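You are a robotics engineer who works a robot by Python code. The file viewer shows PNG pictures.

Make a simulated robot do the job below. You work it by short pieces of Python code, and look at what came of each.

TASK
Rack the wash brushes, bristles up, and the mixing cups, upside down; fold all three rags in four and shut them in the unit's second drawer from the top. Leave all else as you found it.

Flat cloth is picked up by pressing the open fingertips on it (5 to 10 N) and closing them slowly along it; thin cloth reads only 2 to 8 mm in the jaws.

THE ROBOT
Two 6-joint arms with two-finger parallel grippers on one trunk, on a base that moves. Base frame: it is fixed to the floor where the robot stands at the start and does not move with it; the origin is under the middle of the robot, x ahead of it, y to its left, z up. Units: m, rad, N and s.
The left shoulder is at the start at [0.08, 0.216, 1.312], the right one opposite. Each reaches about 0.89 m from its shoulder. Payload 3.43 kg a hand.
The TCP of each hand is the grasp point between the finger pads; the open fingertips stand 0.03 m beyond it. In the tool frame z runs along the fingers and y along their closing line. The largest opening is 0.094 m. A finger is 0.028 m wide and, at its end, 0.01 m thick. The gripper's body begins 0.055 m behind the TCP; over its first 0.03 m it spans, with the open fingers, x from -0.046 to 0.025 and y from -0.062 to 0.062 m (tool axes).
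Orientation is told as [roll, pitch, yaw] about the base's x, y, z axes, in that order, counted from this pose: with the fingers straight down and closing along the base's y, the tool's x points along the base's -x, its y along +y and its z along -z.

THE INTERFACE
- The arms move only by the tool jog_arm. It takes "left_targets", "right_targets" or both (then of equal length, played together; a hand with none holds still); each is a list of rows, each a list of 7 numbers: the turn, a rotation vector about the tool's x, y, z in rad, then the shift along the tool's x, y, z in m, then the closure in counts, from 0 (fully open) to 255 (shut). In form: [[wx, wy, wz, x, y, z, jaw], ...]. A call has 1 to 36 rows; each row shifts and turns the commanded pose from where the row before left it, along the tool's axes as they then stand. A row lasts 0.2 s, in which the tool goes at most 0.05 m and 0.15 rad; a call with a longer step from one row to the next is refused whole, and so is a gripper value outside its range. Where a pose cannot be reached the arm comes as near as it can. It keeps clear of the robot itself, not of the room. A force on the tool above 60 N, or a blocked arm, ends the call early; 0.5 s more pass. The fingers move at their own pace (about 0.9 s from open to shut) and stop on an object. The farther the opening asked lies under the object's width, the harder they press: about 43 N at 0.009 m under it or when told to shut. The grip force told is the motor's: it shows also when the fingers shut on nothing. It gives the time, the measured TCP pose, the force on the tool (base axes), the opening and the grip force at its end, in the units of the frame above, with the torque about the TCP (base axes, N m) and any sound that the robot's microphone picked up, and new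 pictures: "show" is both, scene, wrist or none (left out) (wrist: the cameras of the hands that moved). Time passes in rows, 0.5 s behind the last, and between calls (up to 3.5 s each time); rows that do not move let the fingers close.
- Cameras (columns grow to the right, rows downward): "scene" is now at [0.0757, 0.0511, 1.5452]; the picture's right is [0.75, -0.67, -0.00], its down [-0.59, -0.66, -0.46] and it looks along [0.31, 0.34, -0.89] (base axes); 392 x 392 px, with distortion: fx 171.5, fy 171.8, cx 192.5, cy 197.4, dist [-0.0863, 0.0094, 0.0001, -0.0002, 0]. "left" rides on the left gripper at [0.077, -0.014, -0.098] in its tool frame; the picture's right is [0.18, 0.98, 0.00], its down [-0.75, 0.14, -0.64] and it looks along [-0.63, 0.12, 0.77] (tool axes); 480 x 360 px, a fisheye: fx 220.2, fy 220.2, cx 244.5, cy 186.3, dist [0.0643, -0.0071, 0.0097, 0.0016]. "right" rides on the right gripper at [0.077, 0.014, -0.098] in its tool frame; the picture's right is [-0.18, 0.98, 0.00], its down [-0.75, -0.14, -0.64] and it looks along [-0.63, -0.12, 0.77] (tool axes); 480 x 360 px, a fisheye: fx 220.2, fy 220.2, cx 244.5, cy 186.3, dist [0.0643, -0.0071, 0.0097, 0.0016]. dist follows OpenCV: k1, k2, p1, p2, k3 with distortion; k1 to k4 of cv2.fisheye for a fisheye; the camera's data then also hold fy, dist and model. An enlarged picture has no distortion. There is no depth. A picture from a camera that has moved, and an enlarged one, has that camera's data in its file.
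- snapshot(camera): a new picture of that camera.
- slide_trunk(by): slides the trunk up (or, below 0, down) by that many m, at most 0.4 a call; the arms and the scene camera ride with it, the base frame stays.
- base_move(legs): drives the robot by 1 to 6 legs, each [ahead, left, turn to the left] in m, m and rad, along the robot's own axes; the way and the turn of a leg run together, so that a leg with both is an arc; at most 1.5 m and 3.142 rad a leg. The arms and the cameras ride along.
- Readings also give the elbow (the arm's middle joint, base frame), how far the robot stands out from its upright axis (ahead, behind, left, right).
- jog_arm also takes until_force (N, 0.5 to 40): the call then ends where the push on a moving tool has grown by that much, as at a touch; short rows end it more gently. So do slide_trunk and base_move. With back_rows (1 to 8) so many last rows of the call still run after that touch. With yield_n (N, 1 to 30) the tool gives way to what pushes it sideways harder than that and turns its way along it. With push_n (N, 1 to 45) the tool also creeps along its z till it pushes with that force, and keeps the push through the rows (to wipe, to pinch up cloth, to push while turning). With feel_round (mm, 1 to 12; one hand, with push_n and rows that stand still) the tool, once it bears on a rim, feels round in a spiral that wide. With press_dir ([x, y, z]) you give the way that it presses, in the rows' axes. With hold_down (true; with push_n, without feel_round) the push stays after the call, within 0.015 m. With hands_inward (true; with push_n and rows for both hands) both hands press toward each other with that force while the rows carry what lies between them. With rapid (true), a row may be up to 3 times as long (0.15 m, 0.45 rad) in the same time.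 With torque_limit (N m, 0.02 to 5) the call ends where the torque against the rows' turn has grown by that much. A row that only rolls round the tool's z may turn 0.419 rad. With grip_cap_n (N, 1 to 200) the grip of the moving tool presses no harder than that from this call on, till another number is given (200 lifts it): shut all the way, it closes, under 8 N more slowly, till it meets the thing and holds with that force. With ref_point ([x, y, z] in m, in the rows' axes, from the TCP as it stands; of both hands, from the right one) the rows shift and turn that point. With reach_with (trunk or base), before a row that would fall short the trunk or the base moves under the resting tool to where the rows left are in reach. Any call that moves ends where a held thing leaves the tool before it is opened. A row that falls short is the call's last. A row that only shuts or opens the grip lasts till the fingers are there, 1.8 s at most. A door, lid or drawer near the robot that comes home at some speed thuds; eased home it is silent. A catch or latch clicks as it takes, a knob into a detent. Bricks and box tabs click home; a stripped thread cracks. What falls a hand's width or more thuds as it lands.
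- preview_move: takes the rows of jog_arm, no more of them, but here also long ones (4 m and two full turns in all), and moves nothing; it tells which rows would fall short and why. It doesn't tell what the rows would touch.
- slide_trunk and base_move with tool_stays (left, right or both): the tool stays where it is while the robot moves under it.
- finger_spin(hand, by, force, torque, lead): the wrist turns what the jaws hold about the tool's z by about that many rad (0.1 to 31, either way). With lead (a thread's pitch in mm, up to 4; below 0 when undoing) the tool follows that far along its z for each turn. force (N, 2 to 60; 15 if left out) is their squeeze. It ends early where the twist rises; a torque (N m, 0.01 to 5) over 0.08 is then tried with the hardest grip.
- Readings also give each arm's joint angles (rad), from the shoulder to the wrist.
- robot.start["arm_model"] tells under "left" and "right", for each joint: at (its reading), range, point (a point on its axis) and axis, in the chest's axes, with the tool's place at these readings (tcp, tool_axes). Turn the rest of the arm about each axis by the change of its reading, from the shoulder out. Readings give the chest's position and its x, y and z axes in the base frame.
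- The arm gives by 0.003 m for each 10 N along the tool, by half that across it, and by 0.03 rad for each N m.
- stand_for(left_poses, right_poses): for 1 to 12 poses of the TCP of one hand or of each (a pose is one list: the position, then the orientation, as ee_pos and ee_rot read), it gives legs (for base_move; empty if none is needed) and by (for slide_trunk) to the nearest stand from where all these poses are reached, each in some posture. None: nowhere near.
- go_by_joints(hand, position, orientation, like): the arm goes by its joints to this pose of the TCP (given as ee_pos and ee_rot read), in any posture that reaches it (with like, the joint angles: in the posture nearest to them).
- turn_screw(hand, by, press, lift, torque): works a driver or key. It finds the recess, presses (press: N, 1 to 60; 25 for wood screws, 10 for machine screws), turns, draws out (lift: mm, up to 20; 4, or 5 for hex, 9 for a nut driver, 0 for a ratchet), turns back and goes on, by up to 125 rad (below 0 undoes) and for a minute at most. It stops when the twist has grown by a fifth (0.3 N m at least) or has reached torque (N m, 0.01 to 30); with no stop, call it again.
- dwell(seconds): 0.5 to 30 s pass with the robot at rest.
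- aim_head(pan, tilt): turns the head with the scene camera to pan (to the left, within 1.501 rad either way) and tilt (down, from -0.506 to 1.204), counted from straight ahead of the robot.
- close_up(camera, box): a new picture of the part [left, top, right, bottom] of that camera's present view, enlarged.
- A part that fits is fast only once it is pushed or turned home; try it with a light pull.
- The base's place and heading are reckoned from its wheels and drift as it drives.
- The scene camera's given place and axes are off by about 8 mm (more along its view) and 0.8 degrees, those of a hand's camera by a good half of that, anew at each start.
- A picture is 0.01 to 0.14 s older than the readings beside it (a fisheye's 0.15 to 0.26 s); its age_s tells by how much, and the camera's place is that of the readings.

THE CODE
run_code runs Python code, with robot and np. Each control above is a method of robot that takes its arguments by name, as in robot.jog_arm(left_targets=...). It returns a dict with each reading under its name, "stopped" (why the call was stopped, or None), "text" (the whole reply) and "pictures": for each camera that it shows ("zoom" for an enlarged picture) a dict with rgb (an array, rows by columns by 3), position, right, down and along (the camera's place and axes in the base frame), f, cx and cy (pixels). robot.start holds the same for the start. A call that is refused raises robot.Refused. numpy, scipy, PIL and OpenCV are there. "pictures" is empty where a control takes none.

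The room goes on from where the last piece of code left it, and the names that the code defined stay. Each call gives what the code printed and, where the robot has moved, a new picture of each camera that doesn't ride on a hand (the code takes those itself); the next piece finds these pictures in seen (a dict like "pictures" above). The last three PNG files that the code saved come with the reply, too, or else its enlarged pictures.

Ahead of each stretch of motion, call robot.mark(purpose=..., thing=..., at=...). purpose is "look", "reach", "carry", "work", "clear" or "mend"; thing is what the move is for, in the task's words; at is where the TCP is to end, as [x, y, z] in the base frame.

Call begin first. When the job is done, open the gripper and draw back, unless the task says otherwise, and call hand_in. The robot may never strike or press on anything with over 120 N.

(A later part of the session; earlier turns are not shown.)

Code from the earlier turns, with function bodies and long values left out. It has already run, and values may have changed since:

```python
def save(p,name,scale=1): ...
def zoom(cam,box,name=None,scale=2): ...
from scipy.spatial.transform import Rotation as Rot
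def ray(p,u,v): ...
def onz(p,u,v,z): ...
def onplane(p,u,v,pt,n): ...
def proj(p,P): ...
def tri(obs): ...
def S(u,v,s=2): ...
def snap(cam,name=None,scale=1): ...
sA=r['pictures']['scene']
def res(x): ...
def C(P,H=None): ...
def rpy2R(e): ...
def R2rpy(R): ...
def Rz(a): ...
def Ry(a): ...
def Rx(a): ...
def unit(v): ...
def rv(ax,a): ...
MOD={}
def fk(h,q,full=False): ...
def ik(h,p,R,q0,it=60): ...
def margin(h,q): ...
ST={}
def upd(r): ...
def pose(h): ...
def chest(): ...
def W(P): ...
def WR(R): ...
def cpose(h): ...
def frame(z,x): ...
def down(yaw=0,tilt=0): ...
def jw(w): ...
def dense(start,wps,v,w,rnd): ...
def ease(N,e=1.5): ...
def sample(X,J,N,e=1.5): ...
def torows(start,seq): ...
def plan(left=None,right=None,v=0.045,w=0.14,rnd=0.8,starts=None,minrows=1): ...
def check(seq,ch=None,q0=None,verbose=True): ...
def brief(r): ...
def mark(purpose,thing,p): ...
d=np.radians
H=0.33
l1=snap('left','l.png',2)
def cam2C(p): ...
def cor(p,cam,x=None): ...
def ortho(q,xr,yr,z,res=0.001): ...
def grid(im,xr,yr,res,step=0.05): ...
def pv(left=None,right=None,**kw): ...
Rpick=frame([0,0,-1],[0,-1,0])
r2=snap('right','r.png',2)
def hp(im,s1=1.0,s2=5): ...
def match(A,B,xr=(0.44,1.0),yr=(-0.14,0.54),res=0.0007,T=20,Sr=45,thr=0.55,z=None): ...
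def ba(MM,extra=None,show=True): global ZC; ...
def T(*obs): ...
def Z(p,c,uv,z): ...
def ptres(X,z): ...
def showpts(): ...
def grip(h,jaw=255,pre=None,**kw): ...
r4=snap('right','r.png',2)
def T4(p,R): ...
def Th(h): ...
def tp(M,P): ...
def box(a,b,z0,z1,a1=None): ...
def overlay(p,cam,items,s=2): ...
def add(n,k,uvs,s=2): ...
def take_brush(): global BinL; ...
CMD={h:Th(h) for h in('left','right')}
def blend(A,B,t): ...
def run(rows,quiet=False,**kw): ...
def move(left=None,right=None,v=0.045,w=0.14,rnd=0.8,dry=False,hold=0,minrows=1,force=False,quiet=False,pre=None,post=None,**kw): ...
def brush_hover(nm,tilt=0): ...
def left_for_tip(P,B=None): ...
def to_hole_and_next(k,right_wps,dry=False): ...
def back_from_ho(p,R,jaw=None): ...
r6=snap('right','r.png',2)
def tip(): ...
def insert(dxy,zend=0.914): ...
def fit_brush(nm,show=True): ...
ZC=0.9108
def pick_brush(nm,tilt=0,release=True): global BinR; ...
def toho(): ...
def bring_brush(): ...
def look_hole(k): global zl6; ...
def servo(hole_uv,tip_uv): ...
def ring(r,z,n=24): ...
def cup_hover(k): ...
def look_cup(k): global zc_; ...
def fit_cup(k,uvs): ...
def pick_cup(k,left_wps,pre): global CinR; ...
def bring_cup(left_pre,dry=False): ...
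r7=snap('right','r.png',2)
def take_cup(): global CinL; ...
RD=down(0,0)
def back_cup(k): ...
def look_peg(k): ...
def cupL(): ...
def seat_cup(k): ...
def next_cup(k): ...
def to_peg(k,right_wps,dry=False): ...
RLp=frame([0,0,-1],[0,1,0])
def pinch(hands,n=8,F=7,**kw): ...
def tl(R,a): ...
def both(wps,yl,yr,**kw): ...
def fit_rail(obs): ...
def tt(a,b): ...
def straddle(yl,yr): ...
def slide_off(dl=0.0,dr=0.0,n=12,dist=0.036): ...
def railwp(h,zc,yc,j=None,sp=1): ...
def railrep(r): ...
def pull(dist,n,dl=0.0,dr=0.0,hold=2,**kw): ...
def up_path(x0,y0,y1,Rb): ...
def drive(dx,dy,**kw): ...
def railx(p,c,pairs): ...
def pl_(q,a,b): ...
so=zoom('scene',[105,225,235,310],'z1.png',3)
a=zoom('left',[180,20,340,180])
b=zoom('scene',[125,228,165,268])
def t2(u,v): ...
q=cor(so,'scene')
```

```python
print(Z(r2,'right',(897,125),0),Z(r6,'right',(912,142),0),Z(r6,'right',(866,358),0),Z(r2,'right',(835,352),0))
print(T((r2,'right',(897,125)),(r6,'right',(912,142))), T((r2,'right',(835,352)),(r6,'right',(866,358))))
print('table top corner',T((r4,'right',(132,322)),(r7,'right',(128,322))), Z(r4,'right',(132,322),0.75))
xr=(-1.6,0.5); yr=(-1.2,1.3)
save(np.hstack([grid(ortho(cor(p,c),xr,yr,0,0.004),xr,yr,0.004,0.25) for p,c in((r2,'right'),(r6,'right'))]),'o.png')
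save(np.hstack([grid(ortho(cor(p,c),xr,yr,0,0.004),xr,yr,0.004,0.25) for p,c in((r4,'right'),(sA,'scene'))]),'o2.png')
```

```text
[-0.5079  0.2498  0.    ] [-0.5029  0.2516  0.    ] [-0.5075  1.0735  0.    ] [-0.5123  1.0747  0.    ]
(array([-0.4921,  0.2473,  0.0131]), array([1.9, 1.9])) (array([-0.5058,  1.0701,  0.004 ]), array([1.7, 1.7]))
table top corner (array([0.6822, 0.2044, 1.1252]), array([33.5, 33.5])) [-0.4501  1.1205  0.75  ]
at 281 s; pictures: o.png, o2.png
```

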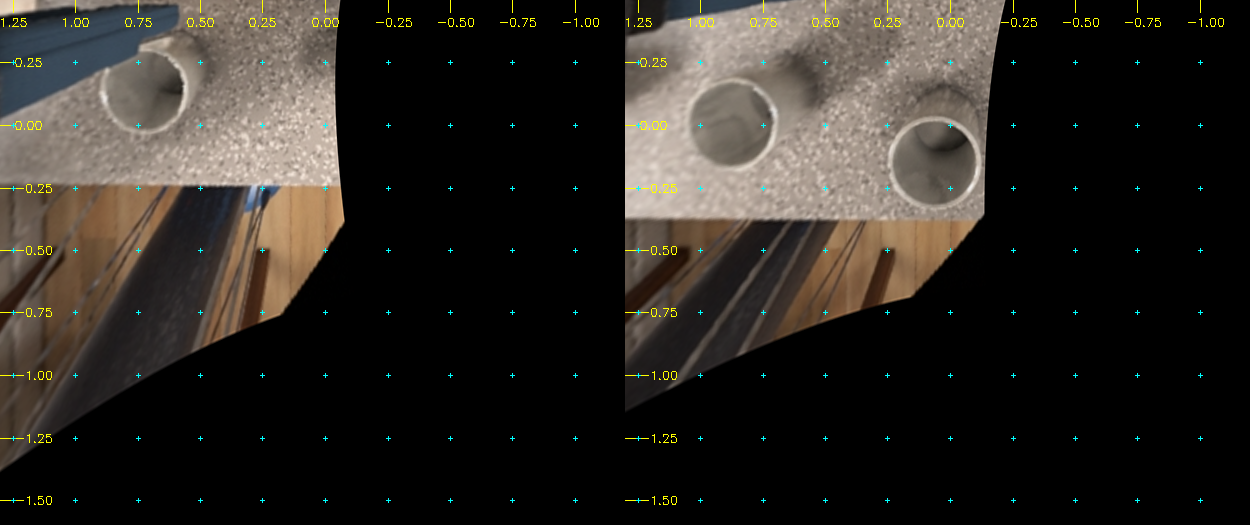

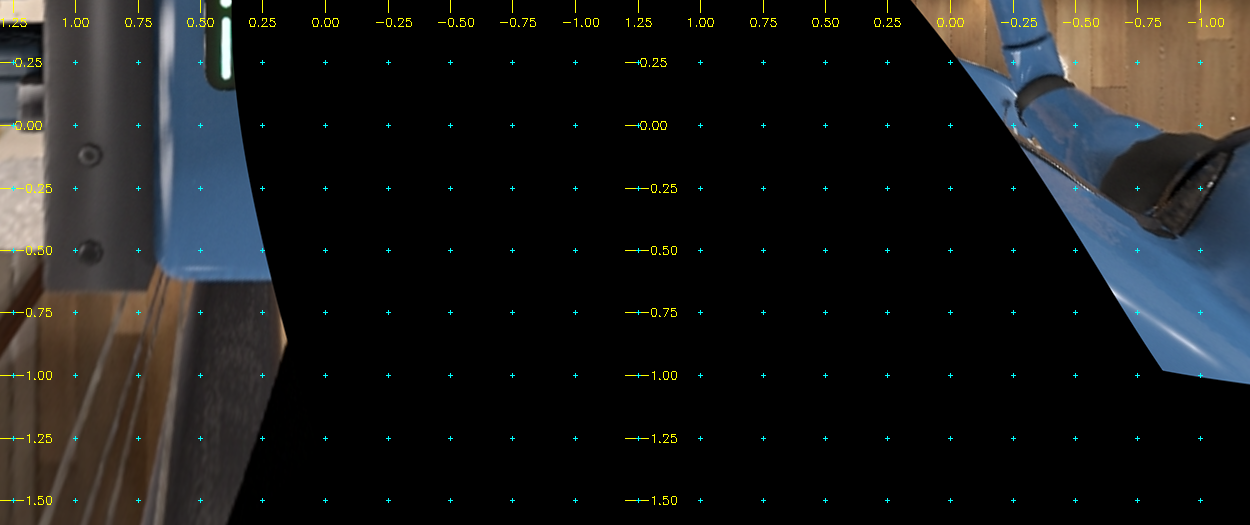

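```python
print(ST.keys())
print(ST['text'] if 'text' in ST else '')
s=snap('scene','s.png',2)
```

```text
dict_keys(['stopped', 't', 'left_ee_pos', 'left_ee_rot', 'left_contact_force', 'left_torque', 'left_width', 'left_gripper_force', 'left_joint angles', 'left_elbow', 'right_ee_pos', 'right_ee_rot', 'right_contact_force', 'right_torque', 'right_width', 'right_gripper_force', 'right_joint angles', 'right_elbow', 'trunk travel left (down, up)', 'robot x, y, heading', 'stands out', 'chest position', 'chest axes', 'head pan, tilt', 'left hand out of reach, approached as far as the arm can', "left joints allow a turn about the tool's z of", "right joints allow a turn about the tool's z of", 'stopped in row 7 (right hand)', 'left_mean force', 'right_mean force', 'stopped in row 14 (left hand)', 'stopped in row 13 (left hand)', 'stopped in row 12 (left hand)', 'stopped in row 10 (left hand)', 'stopped in row 11 (left hand)', 'stopped in row 11 (right hand)', 'stopped in row 2 (right hand)'])
at 281 s; pictures: s.png
```

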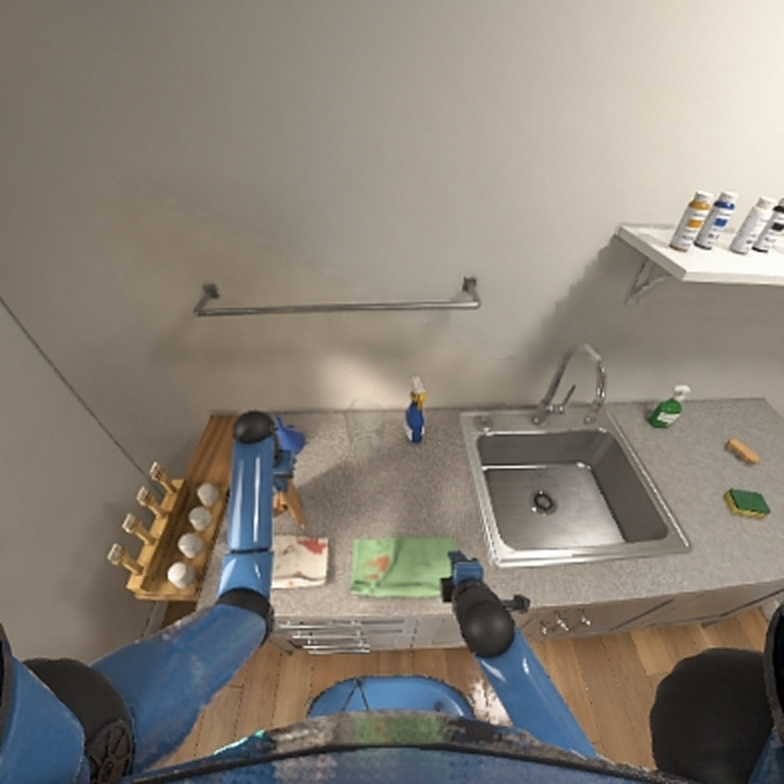

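```python
l=snap('left','l.png',2); r_=snap('right','r.png',2)
z=zoom('scene',[110,200,180,300],'z.png',2)
for k in ['trunk travel left (down, up)', 'robot x, y, heading', 'stands out', 'chest position','left_joint angles','right_joint angles','left_elbow','right_elbow']: print(k,ST[k])
print(C(np.r_[ST['robot x, y, heading'][:2],0]))
for h in MOD: print(h,np.round(MOD[h]['rng'],2).tolist())
print(RD,Rpick,RLp)
```

```text
trunk travel left (down, up) [-0.824, 0.016]
robot x, y, heading [0.1184, 0.1523, 0.31]
stands out [0.591, 0.41, 0.331, 0.363]
chest position [0.1183, 0.1491, 1.4927]
left_joint angles [0.079, 0.332, 0.0, 1.672, 0.002, -1.943, -0.068]
right_joint angles [-0.494, -0.567, 0.0, 2.327, -0.332, -1.143, -1.054]
left_elbow [0.2706, 0.4353, 1.165]
right_elbow [0.1483, -0.1487, 1.1665]
[0.1614 0.1057 0.    ]
left [[-1.87, 1.87], [-1.15, 2.16], [0.0, 0.0], [0.03, 2.57], [-2.86, 2.86], [-2.01, 2.01], [-3.0, 3.0]]
right [[-1.87, 1.87], [-1.15, 2.16], [0.0, 0.0], [0.03, 2.57], [-2.86, 2.86], [-2.01, 2.01], [-3.0, 3.0]]
[[-1.  0.  0.]
 [ 0.  1.  0.]
 [ 0.  0. -1.]] [[ 0. -1.  0.]
 [-1. -0.  0.]
 [ 0. -0. -1.]] [[ 0.  1.  0.]
 [ 1. -0.  0.]
 [ 0.  0. -1.]]
at 281 s; pictures: l.png, r.png, z.png
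```

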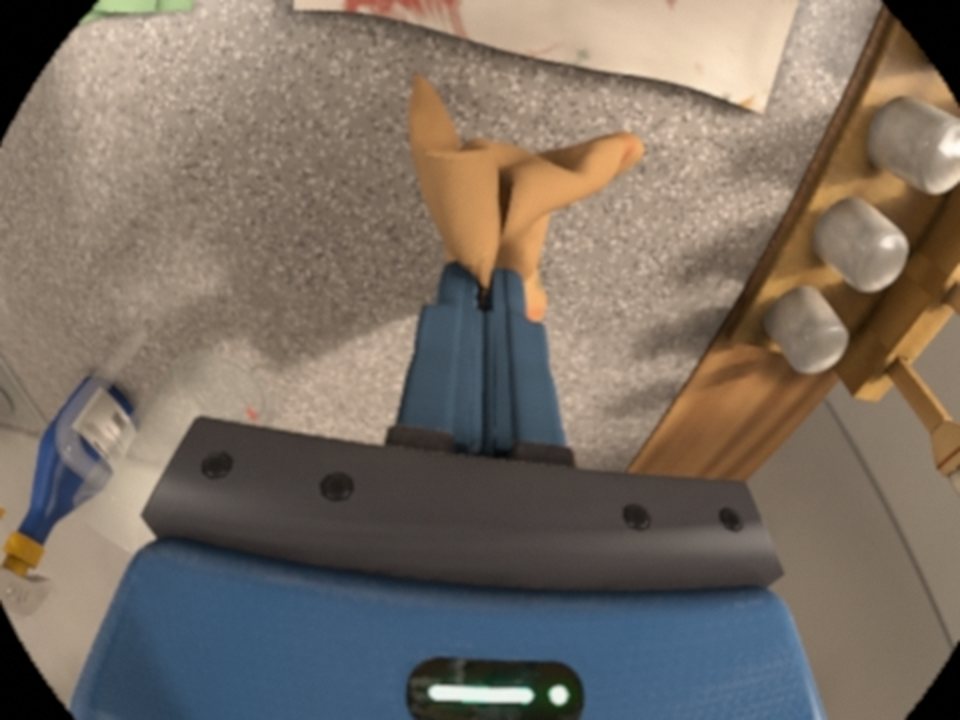

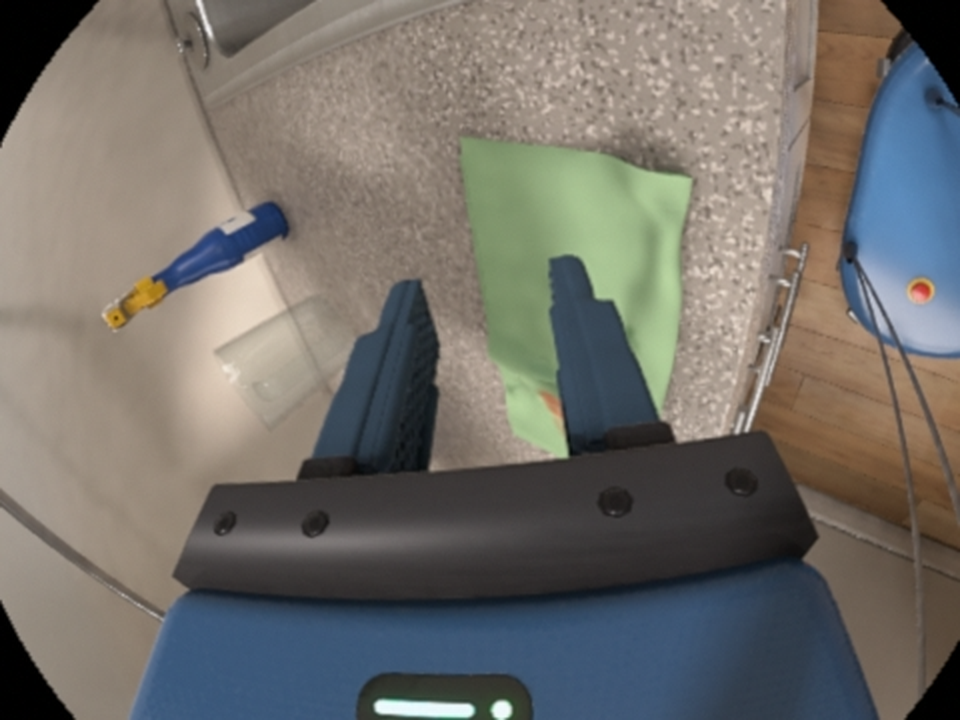

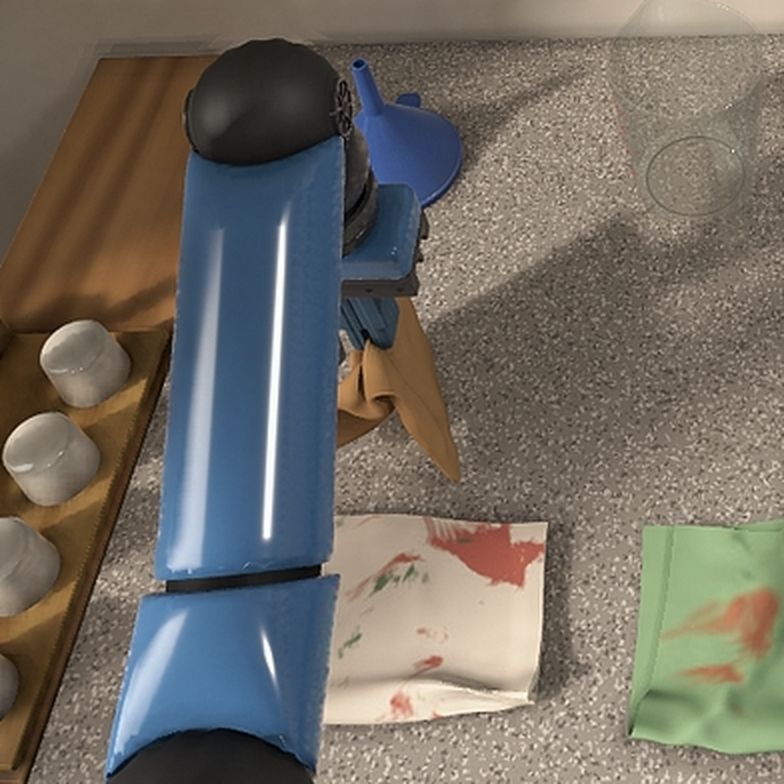

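```python
def feas(h,p,R,ch,q0=None):
    q0=q0 if q0 is not None else ([0.08,0.33,0,1.67,0,-1.2,0] if h=='left' else [-0.08,0.33,0,1.67,0,-1.2,0])
    Rc=Rz(0.312-H)
    q,e=ik(h,Rc.T@(np.array(p)-np.array(ch)),Rc.T@R,q0,it=200)
    return q,e,margin(h,q)
def Rh(tilt,yaw):  # handle grip: closing line stays square to the bar (Y'); fingers lean toward +Y' by yaw
    R=tl(Rpick,tilt); return Rot.from_rotvec(R[:,1]*d(yaw)).as_matrix()@R
print(np.round(Rh(45,20),2))
tests={
 'R handle':('right',(0.44,0.24,0.688),Rh(45,20)),
 'R pulled':('right',(0.18,0.24,0.688),Rh(40,20)),
 'L lay0':('left',(0.385,0.44,0.76),RD),
 'L lay1':('left',(0.385,0.33,0.655),Rx(d(35))@down(0,d(5))),
 'L lay mid':('left',(0.385,0.19,0.655),Rx(d(35))@down(0,d(5))),
 'L lay mid other':('left',(0.385,0.32,0.655),Rx(d(-35))@down(0,d(5))),
 'L pinch':('left',(0.578,0.358,0.941),RD),
 'L lift':('left',(0.578,0.358,1.06),down(0,d(5))),
 'R pinch':('right',(0.565,0.055,0.941),RD),
 'R lift':('right',(0.565,0.055,1.06),down(0,d(5))),
 'R lay1':('right',(0.385,0.18,0.655),Rx(d(-35))@down(0,d(5))),
}
for zc in (1.28,1.32,1.36,1.42):
    print('zc',zc)
    for k,(h,p,R) in tests.items():
        q0=None
        if 'handle' in k or 'pulled' in k: q0=[0.3,0.5,0,1.0,0,-0.5,-1.3]
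        q,e,m=feas(h,p,R,(-0.05,0.28,zc),q0)
        print('  ',k,'e%.3f'%e,np.round(q,2),'m%.2f j%d'%(m[0],m[1]+1))
print(np.round((Rx(d(35))@RD)[:,2],2))
```

```text
[[-0.24 -0.71  0.66]
 [-0.94  0.   -0.34]
 [ 0.24 -0.71 -0.66]]
zc 1.28
   R handle e0.000 [-0.75  0.08  0.    1.29 -0.86 -1.17 -0.43] m0.84 j6
   R pulled e0.000 [-1.47 -0.26  0.    1.68 -0.71 -1.72  0.01] m0.28 j6
   L lay0 e0.000 [-0.13  0.01  0.    1.83  0.   -1.83  0.15] m0.17 j6
   L lay1 e0.000 [-0.68  0.29  0.    1.   -0.52 -1.64  0.73] m0.37 j6
   L lay mid e0.024 [-0.88  0.64  0.    0.49 -0.43 -1.55  0.97] m0.45 j4
   L lay mid other e0.000 [-0.15 -0.01  0.    1.4   0.62 -1.23  0.03] m0.77 j6
   L pinch e0.020 [-0.23  0.71  0.    1.36  0.   -2.01  0.25] m0.00 j6
   L lift e0.105 [-0.24  0.85  0.    1.54 -0.03 -2.01  0.23] m0.00 j6
   R pinch e0.040 [-0.    0.65  0.    1.47 -0.   -2.01 -0.01] m0.00 j6
   R lift e0.130 [-0.    0.8   0.    1.65  0.   -2.01 -0.01] m0.00 j6
   R lay1 e0.000 [-0.62  0.22  0.    1.11 -0.55 -1.62  0.63] m0.39 j6
zc 1.32
   R handle e0.000 [-0.75  0.13  0.    1.09 -0.92 -1.07 -0.3 ] m0.93 j6
   R pulled e0.000 [-1.47 -0.23  0.    1.52 -0.7  -1.63  0.09] m0.38 j6
   L lay0 e0.000 [-0.13 -0.    0.    1.71  0.   -1.71  0.15] m0.30 j6
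   L lay1 e0.000 [-0.68  0.38  0.    0.73 -0.52 -1.48  0.82] m0.53 j6
   L lay mid e0.048 [-0.88  0.62  0.    0.44 -0.41 -1.49  1.  ] m0.40 j4
   L lay mid other e0.000 [-0.15  0.03  0.    1.21  0.65 -1.12 -0.06] m0.89 j6
   L pinch e0.000 [-0.23  0.67  0.    1.3   0.   -1.96  0.25] m0.04 j6
   L lift e0.072 [-0.24  0.77  0.    1.52 -0.03 -2.01  0.24] m0.00 j6
   R pinch e0.003 [-0.    0.6   0.    1.41 -0.   -2.01 -0.01] m0.00 j6
   R lift e0.094 [-0.    0.72  0.    1.63  0.   -2.01 -0.01] m0.00 j6
   R lay1 e0.000 [-0.62  0.28  0.    0.88 -0.55 -1.48  0.72] m0.53 j6
zc 1.36
   R handle e0.000 [-0.74  0.22  0.    0.83 -1.01 -0.97 -0.13] m0.80 j4
   R pulled e0.000 [-1.47 -0.18  0.    1.33 -0.7  -1.53  0.17] m0.40 j1
   L lay0 e0.000 [-0.13  0.    0.    1.58  0.   -1.58  0.15] m0.42 j6
   L lay1 e0.010 [-0.68  0.5   0.    0.38 -0.53 -1.28  0.93] m0.35 j4
   L lay mid e0.074 [-0.88  0.6   0.    0.39 -0.4  -1.42  1.02] m0.36 j4
   L lay mid other e0.000 [-0.15  0.11  0.    0.98  0.71 -1.   -0.18] m0.94 j4
   L pinch e0.000 [-0.23  0.64  0.    1.22  0.   -1.86  0.25] m0.15 j6
   L lift e0.038 [-0.24  0.71  0.    1.49 -0.03 -2.01  0.24] m0.00 j6
   R pinch e0.000 [-0.    0.57  0.    1.34 -0.   -1.91 -0.01] m0.10 j6
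   R lift e0.057 [-0.    0.66  0.    1.59  0.   -2.01 -0.01] m0.00 j6
   R lay1 e0.000 [-0.62  0.44  0.    0.47 -0.58 -1.26  0.86] m0.43 j4
zc 1.42
   R handle e0.022 [-0.74  0.33  0.    0.48 -1.15 -0.83  0.11] m0.45 j4
   R pulled e0.000 [-1.47 -0.05  0.    0.98 -0.72 -1.35  0.33] m0.40 j1
   L lay0 e0.000 [-0.13  0.04  0.    1.35  0.   -1.39  0.15] m0.62 j6
   L lay1 e0.055 [-0.68  0.47  0.    0.33 -0.51 -1.19  0.95] m0.30 j4
   L lay mid e0.114 [-0.88  0.57  0.    0.33 -0.38 -1.33  1.04] m0.30 j4
   L lay mid other e0.003 [-0.15  0.4   0.    0.24  1.01 -0.7  -0.62] m0.20 j4
   L pinch e0.000 [-0.23  0.62  0.    1.06  0.   -1.68  0.25] m0.32 j6
   L lift e0.000 [-0.24  0.64  0.    1.41 -0.02 -1.97  0.24] m0.04 j6
   R pinch e0.000 [-0.    0.55  0.    1.19 -0.   -1.74 -0.01] m0.27 j6
   R lift e0.001 [-0.    0.58  0.    1.52  0.   -2.01 -0.01] m0.00 j6
   R lay1 e0.044 [-0.62  0.59  0.    0.03 -0.61 -1.    1.  ] m0.00 j4
[ 0.    0.57 -0.82]
at 281 s; pictures: none, as the robot has not moved
```

```python
for zc in (1.30,1.33):
  for yaw in (0,-20,-30):
    for k,p,t in (('handle',(0.44,0.235,0.688),45),('pulled',(0.18,0.235,0.688),40)):
        q,e,m=feas('right',p,Rh(t,yaw),(-0.05,0.28,zc),[0.3,0.5,0,1.0,0,-0.5,-1.3])
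        print(zc,yaw,k,'e%.3f'%e,np.round(q,2),'m%.2f j%d'%(m[0],m[1]+1))
for tilt in (5,10,15):
    q,e,m=feas('left',(0.385,0.45,0.92),down(0,d(tilt)),(-0.05,0.28,1.30)); print(tilt,e,np.round(q,2))
_=move(left=[((0.70,0.346,1.085),down(0,d(10))),((0.55,0.39,1.10),down(0,d(13))),((0.385,0.46,1.105),down(0,d(13)))],v=0.03,dry=True)
```

```text
1.3 0 handle e0.000 [-0.59 -0.06  0.    1.41 -0.59 -0.75 -0.69] m1.10 j2
1.3 0 pulled e0.000 [-1.46 -0.45  0.    1.78 -0.72 -1.3   0.06] m0.41 j1
1.3 -20 handle e0.000 [-0.37 -0.11  0.    1.44  0.19 -0.5  -1.49] m1.04 j2
1.3 -20 pulled e0.000 [-1.3  -0.61  0.    1.82 -0.77 -0.77  0.03] m0.54 j2
1.3 -30 handle e0.000 [-0.25 -0.1   0.    1.39  0.71 -0.55 -2.03] m0.97 j7
1.3 -30 pulled e0.000 [-1.07 -0.66  0.    1.8  -0.66 -0.39 -0.2 ] m0.49 j2
1.33 0 handle e0.000 [-0.59 -0.02  0.    1.28 -0.66 -0.67 -0.59] m1.13 j2
1.33 0 pulled e0.000 [-1.46 -0.42  0.    1.66 -0.74 -1.24  0.13] m0.41 j1
1.33 -20 handle e0.000 [-0.37 -0.08  0.    1.3   0.24 -0.4  -1.54] m1.08 j2
1.33 -20 pulled e0.000 [-1.3  -0.57  0.    1.7  -0.84 -0.71  0.12] m0.57 j1
1.33 -30 handle e0.000 [-0.25 -0.06  0.    1.25  0.85 -0.47 -2.18] m0.82 j7
1.33 -30 pulled e0.000 [-1.07 -0.61  0.    1.67 -0.8  -0.33 -0.05] m0.54 j2
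5 0.07621869244044278 [-0.11  0.1   0.    2.2  -0.01 -2.01  0.12]
10 0.04197368307624807 [-0.12  0.05  0.    2.24 -0.03 -2.01  0.12]
15 0.006873270448316373 [-0.13  0.    0.    2.28 -0.04 -2.01  0.12]
left rows 14 err 0.0183 margin(j,row) (0.0, 6, 4) maxdq 0.15 elbow z 1.13 q [ 1.   -0.39  0.    2.57  0.22 -2.01 -0.87]
left hand would fall short: row 7, 11, 12, 13, 14 (row 7: joint 5 at its end (1 is at the shoulder); short by 0.019 m and 0.0 rad; no clear posture reaches the last pose from here; it does with the base -0.3 m ahead and 0.0 to the left; with reach_with the robot looks for a place from which the rows are in reach)
at 281 s; pictures: scene
```

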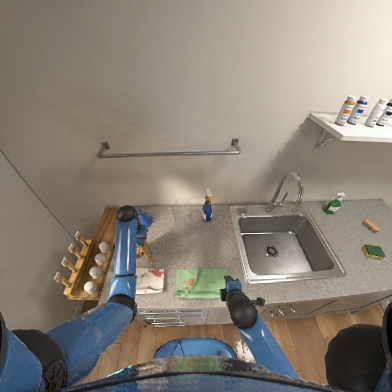

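```python
_=move(left=[((0.70,0.34,1.078),down(0,d(9))),((0.535,0.275,1.085),down(0,d(12)))],v=0.025,dry=True)
_=move(left=[((0.70,0.34,1.078),down(0,d(9))),((0.545,0.29,1.075),down(0,d(12)))],v=0.025,dry=True)
```

```text
left rows 10 err 0.0000 margin(j,row) (0.008, 6, 6) maxdq 0.11 elbow z 1.13 q [-0.15 -0.18  0.    2.37 -0.04 -1.99  0.15]
every row is in reach
left rows 9 err 0.0000 margin(j,row) (0.033, 6, 5) maxdq 0.12 elbow z 1.13 q [-0.09 -0.17  0.    2.33 -0.02 -1.95  0.09]
every row is in reach
at 281 s; pictures: scene
```

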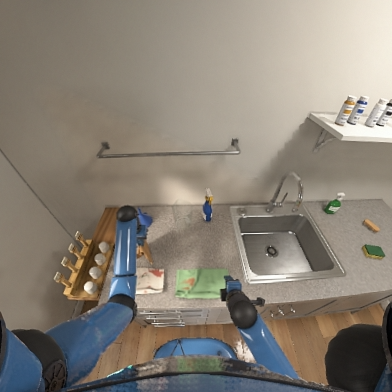

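```python
mark('carry','orange rag, to the drawer',(0.535,0.275,1.085))
move(left=[((0.70,0.34,1.078),down(0,d(9))),((0.535,0.275,1.085),down(0,d(12)))],v=0.025)
l=snap('left','l.png',2)
z=zoom('scene',[110,230,200,320],'z.png',2)
```

```text
left rows 10 err 0.0000 margin(j,row) (0.008, 6, 6) maxdq 0.11 elbow z 1.13 q [-0.15 -0.18  0.    2.37 -0.04 -1.99  0.15]
t=283.9 stopped=None
 left: C[0.5344 0.276  1.0841] z[ 0.202 -0.002 -0.979] y[-0.001  1.    -0.002] F[0.5 0.  0.3] w=0.0035 g=42.9
 right: C[ 0.5056 -0.0442  1.0314] z[ 0.641 -0.004 -0.767] y[-0.767 -0.001 -0.641] F[-0.4  0.4 -0.5] w=0.0399 g=0.0
 chest C[0.1602 0.1027 1.4927]
 left joints allow a turn about the tool's z of: [3.142, -2.793]
at 284 s; pictures: scene, l.png, z.png
```

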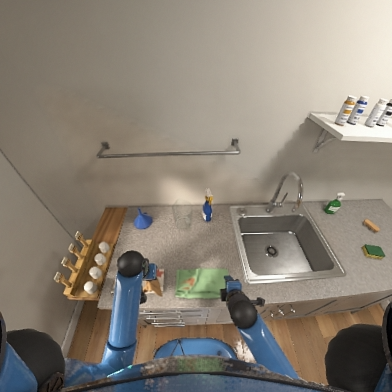

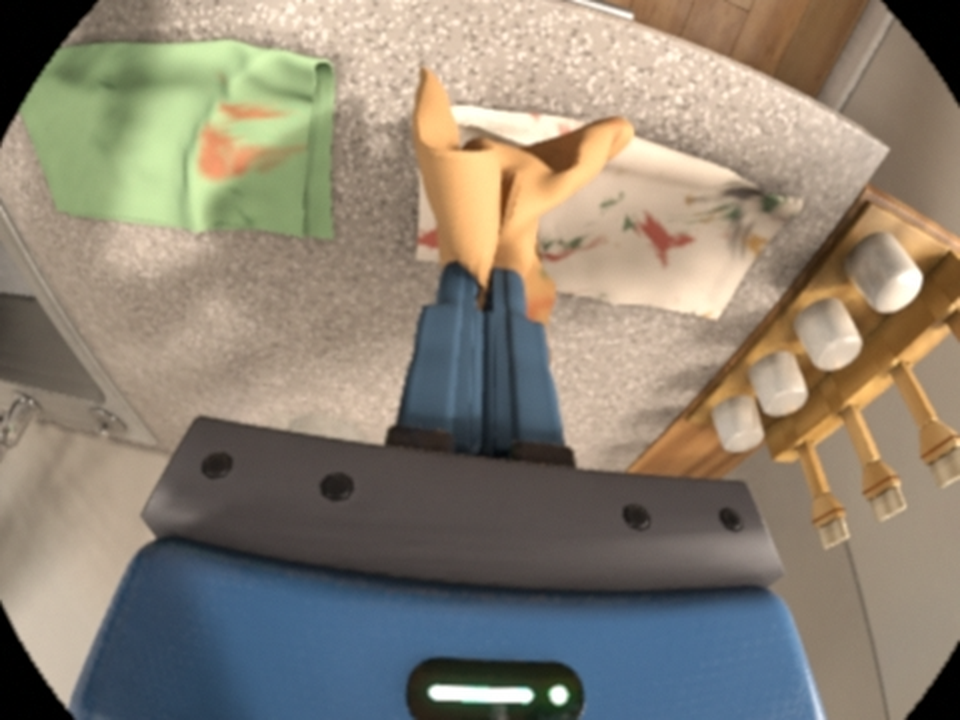

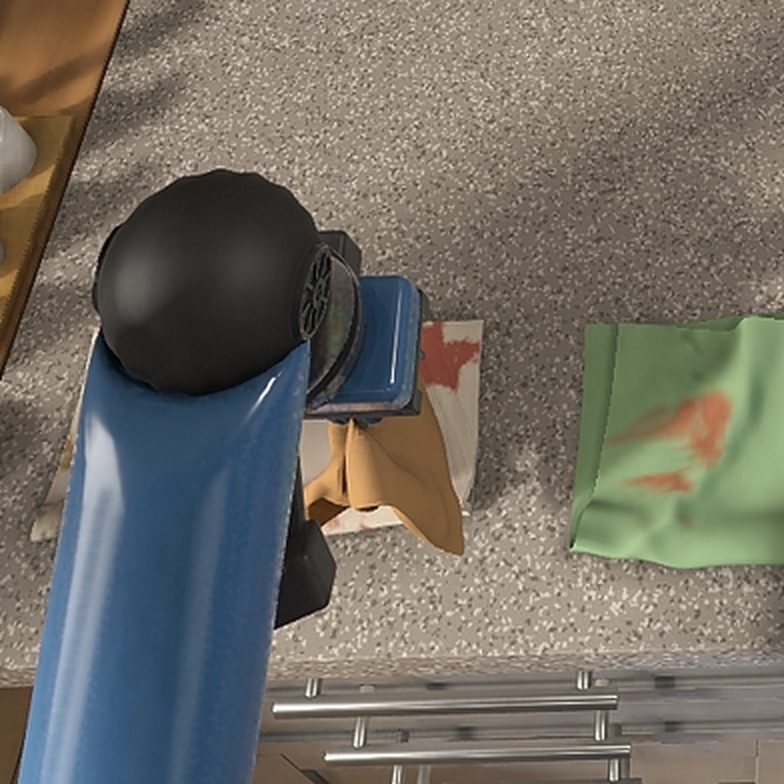

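```python
mark('carry','orange rag, to the drawer',(0.385,0.45,1.085))
r=drive(-0.15,0.175)
s=snap('scene','s.png',2); r_=snap('right','r.png',2); l=snap('left','l.png',2)
```

```text
t=287.0 stopped=None
 left: C[0.3872 0.4498 1.0836] z[ 0.204 -0.003 -0.979] y[ 0.002  1.    -0.003] F[ 0.1 -0.4 -0.1] w=0.0035 g=43.2
 right: C[0.3563 0.1291 1.0322] z[ 0.643 -0.    -0.765] y[-0.765  0.002 -0.643] F[ 0.   0.3 -1.2] w=0.0399 g=0.2
 chest C[0.012  0.2769 1.4916]
[-0.0776, 0.2632, 0.314] [0.404, 0.402, 0.368, 0.362]
at 288 s; pictures: scene, s.png, r.png, l.png
```

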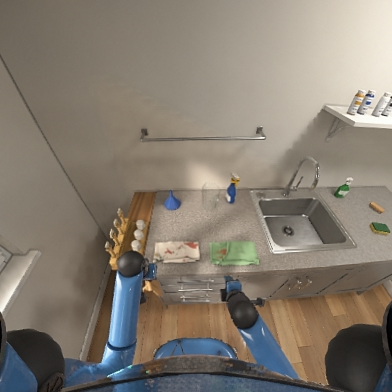

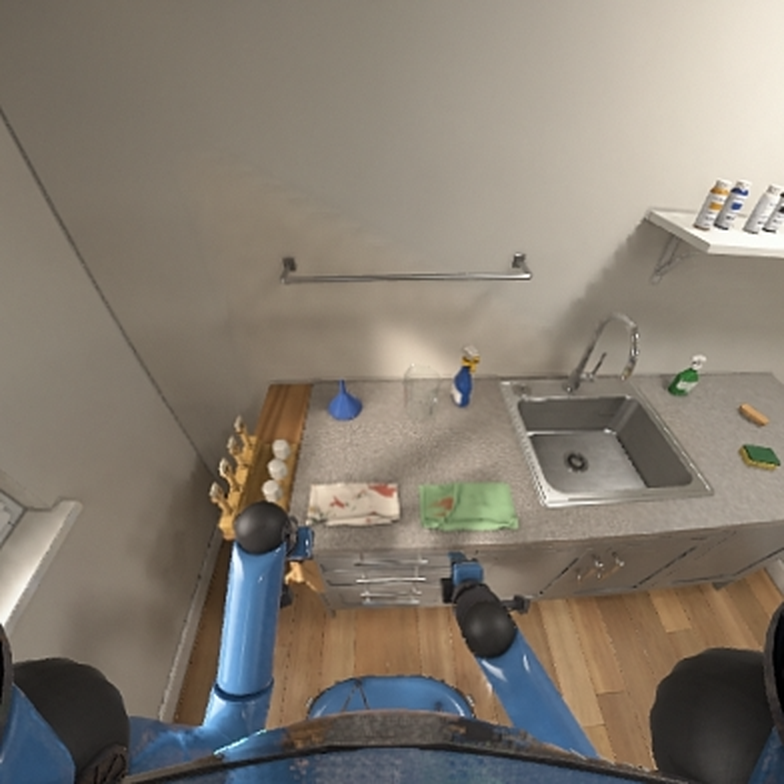

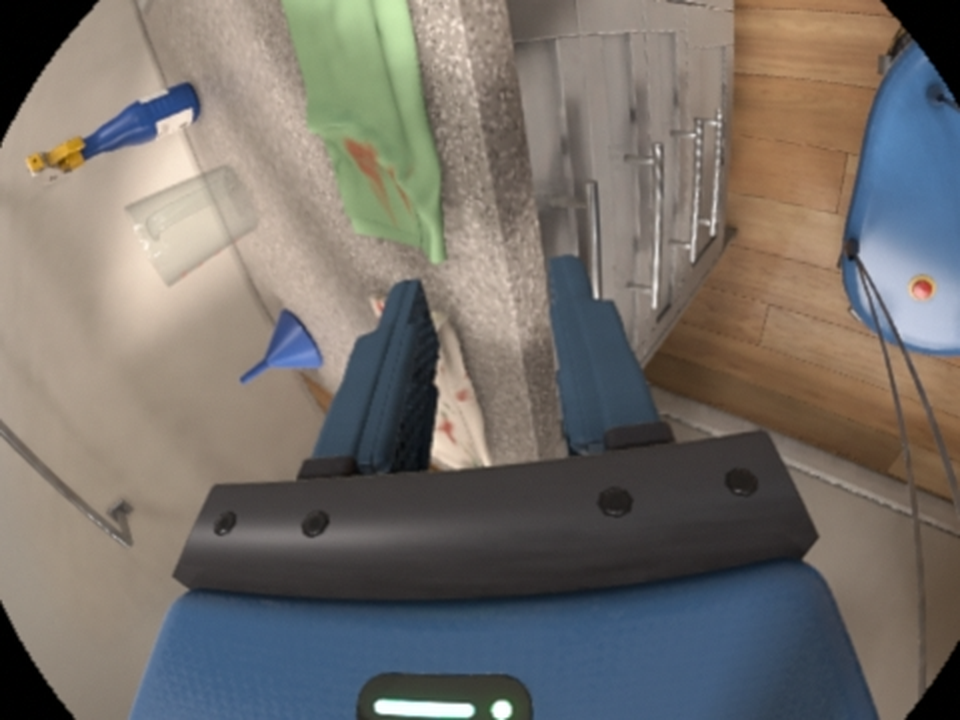

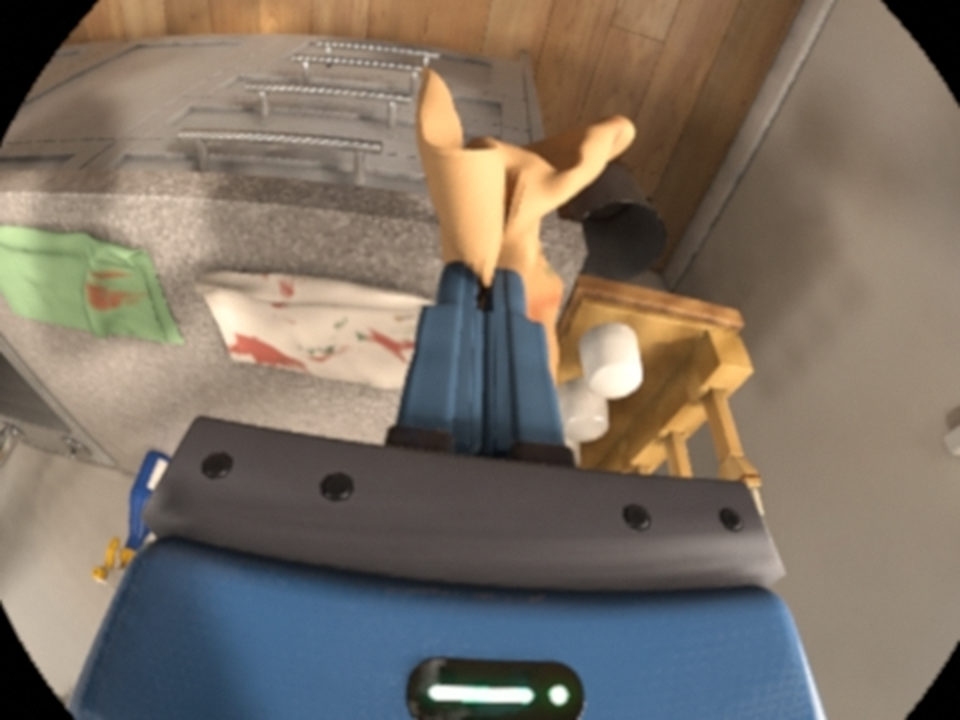

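```python
z=zoom('scene',[135,235,235,335],'z.png',2)
print('h2 right end',T((r_,'right',(658,145)),(l,'left',(247,88))))
print('h2 left end',T((r_,'right',(655,308)),(l,'left',(410,100))))
print('h1 right end',T((r_,'right',(591,183)),(l,'left',(180,136))))
print('h3 right end',T((r_,'right',(699,119)),(l,'left',(293,59))))
print('h4 right end',T((r_,'right',(720,113)),(l,'left',(317,45))))
print(cor(r_,'right')['position'],cor(l,'left')['position'])
```

```text
h2 right end (array([0.4611, 0.1612, 0.6533]), array([1.6, 1.6]))
h2 left end (array([0.4611, 0.3601, 0.654 ]), array([2.2, 2.2]))
h1 right end (array([0.4606, 0.1601, 0.7969]), array([0.6, 0.6]))
h3 right end (array([0.4636, 0.1584, 0.5016]), array([2.3, 2.3]))
h4 right end (array([0.4602, 0.1629, 0.4112]), array([1.7, 1.7]))
[0.2851 0.0542 1.095 ] [0.2935 0.4369 1.164 ]
at 289 s; pictures: z.png
```

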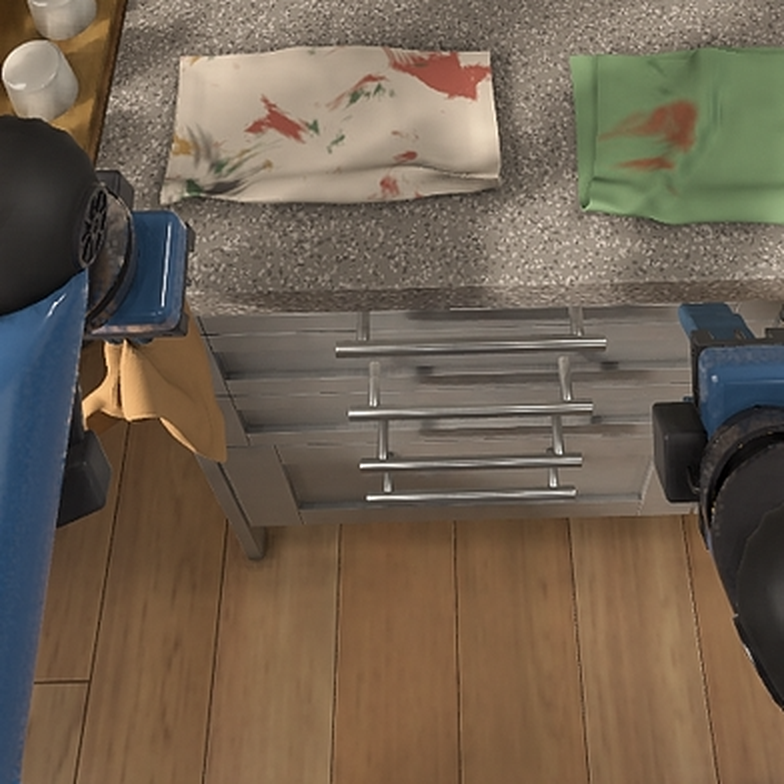

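```python
print('h2 right end',T((r_,'right',(658,145)),(l,'left',(247,88)),(z,'scene',(593,408))))
print('h2 left end',T((r_,'right',(655,308)),(l,'left',(410,100)),(z,'scene',(349,413))))
print('h1 right end',T((r_,'right',(591,183)),(l,'left',(180,136)),(z,'scene',(606,344))))
print('h3 right end',T((r_,'right',(699,119)),(l,'left',(293,59)),(z,'scene',(582,460))))
print('counter edge',Z(z,'scene',(300,292),ZC),Z(z,'scene',(600,286),ZC))
print('white',[np.round(Z(z,'scene',uv,ZC+0.003),3) for uv in [(181,55),(492,51),(499,187),(160,203)]])
print('orange corner',T((l,'left',(428,70)),(z,'scene',(224,461))))
print('orange ridge near end',T((l,'left',(480,148)),(z,'scene',(135,418))))
zr=zoom('right',[270,0,390,170],'zr.png',2)
zl=zoom('left',[160,20,340,190],'zl.png',2)
```

```text
h2 right end (array([0.4602, 0.1598, 0.6534]), array([2.7, 1.8, 3. ]))
h2 left end (array([0.4608, 0.359 , 0.6547]), array([2.3, 2.5, 1.6]))
h1 right end (array([0.46  , 0.1596, 0.7971]), array([1.1, 0.7, 1.3]))
h3 right end (array([0.4625, 0.1573, 0.5015]), array([3.5, 1.8, 2.9]))
counter edge [0.4598 0.3743 0.9108] [0.4574 0.1727 0.9108]
white [array([0.64 , 0.476, 0.914]), array([0.636, 0.236, 0.914]), array([0.527, 0.237, 0.914]), array([0.523, 0.476, 0.914])]
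orange corner (array([0.3509, 0.4104, 0.9406]), array([1.3, 1.3]))
orange ridge near end (array([0.3427, 0.4405, 1.0499]), array([2.1, 2.1]))
at 289 s; pictures: zr.png, zl.png
```

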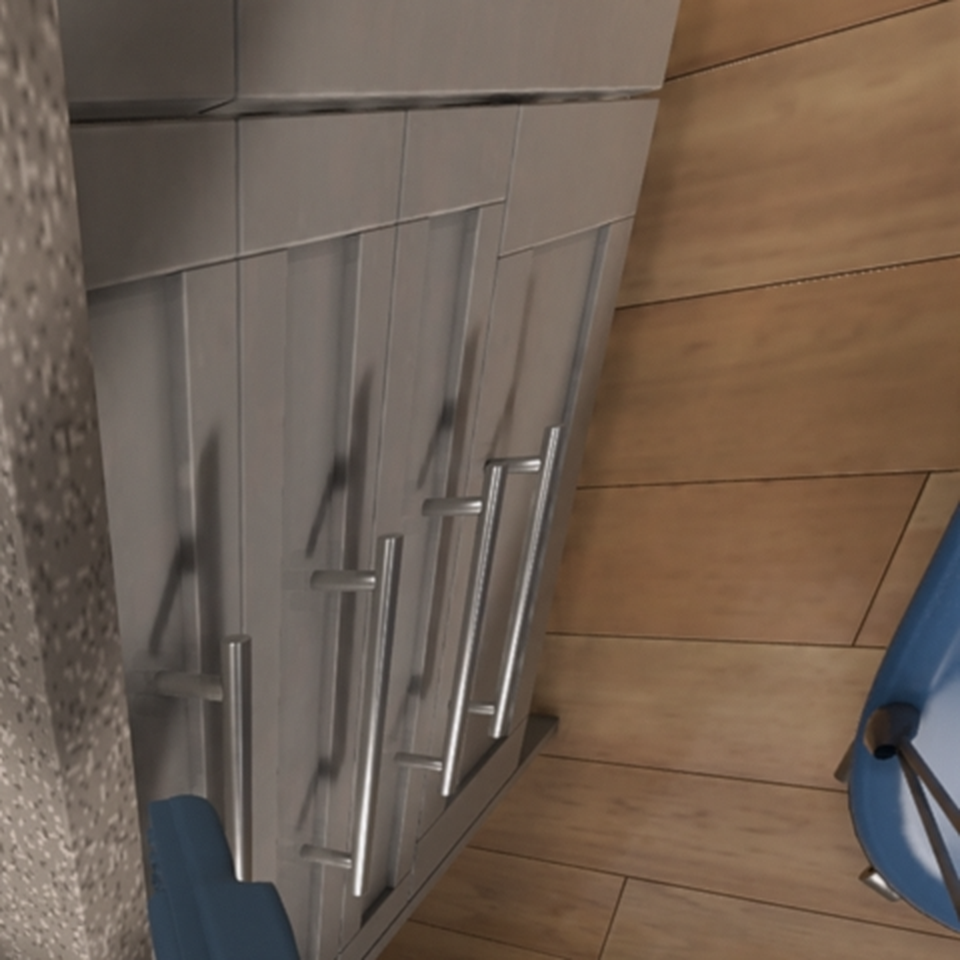

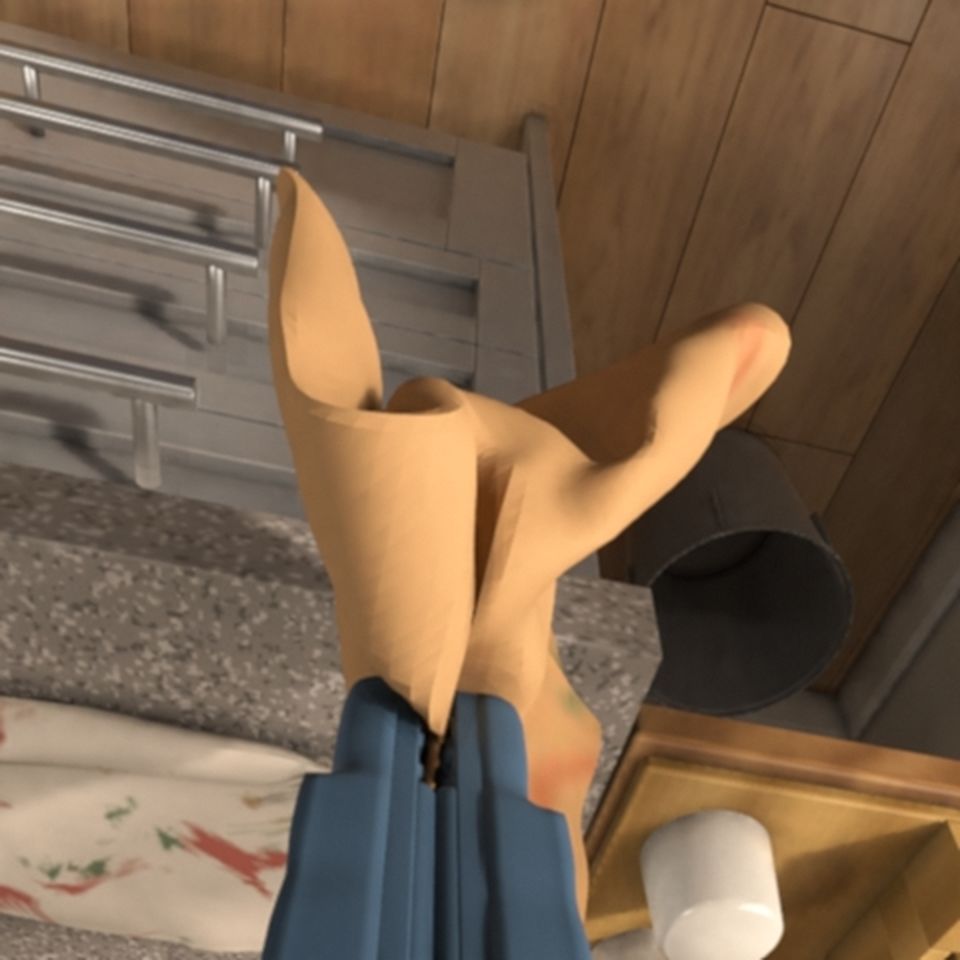

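```python
CMD['left']=Th('left'); CMD['right']=Th('right')
_=move(left=[((0.345,0.455,1.088),down(0,d(12)))],v=0.025,dry=True)
```

```text
left rows 3 err 0.0000 margin(j,row) (0.014, 6, 0) maxdq 0.07 elbow z 1.13 q [-0.15 -0.3   0.    2.49 -0.04 -1.98  0.15]
every row is in reach
at 289 s; pictures: scene
```

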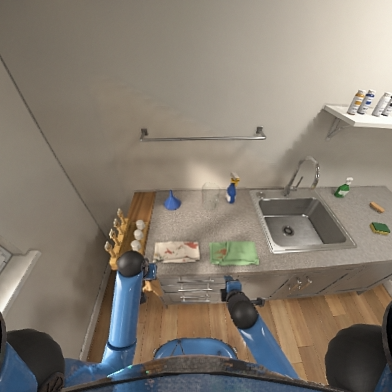

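```python
mark('carry','orange rag, to the drawer',(0.345,0.455,0.908))
move(left=[((0.345,0.455,1.088),down(0,d(12)))],v=0.025,quiet=True)
r=upd(robot.slide_trunk(by=-0.18)); brief(r); print(r['stands out'],r['robot x, y, heading'])
for h in CMD: CMD[h]=Th(h)
s=snap('scene','s.png',2); r_=snap('right','r.png',2); l=snap('left','l.png',2)
```

```text
t=292.6 stopped=None
 left: C[0.3471 0.4544 0.9094] z[ 0.204 -0.002 -0.979] y[ 0.001  1.    -0.002] F[-1.  -0.1  0.1] w=0.0035 g=43.1
 right: C[0.3564 0.1291 0.8529] z[ 0.643 -0.    -0.765] y[-0.765  0.002 -0.643] F[-0.2  0.5 -0.4] w=0.0399 g=0.0
 chest C[0.0121 0.2751 1.3118]
[0.39, 0.402, 0.368, 0.363] [-0.0774, 0.2631, 0.314]
at 293 s; pictures: scene, s.png, r.png, l.png
```

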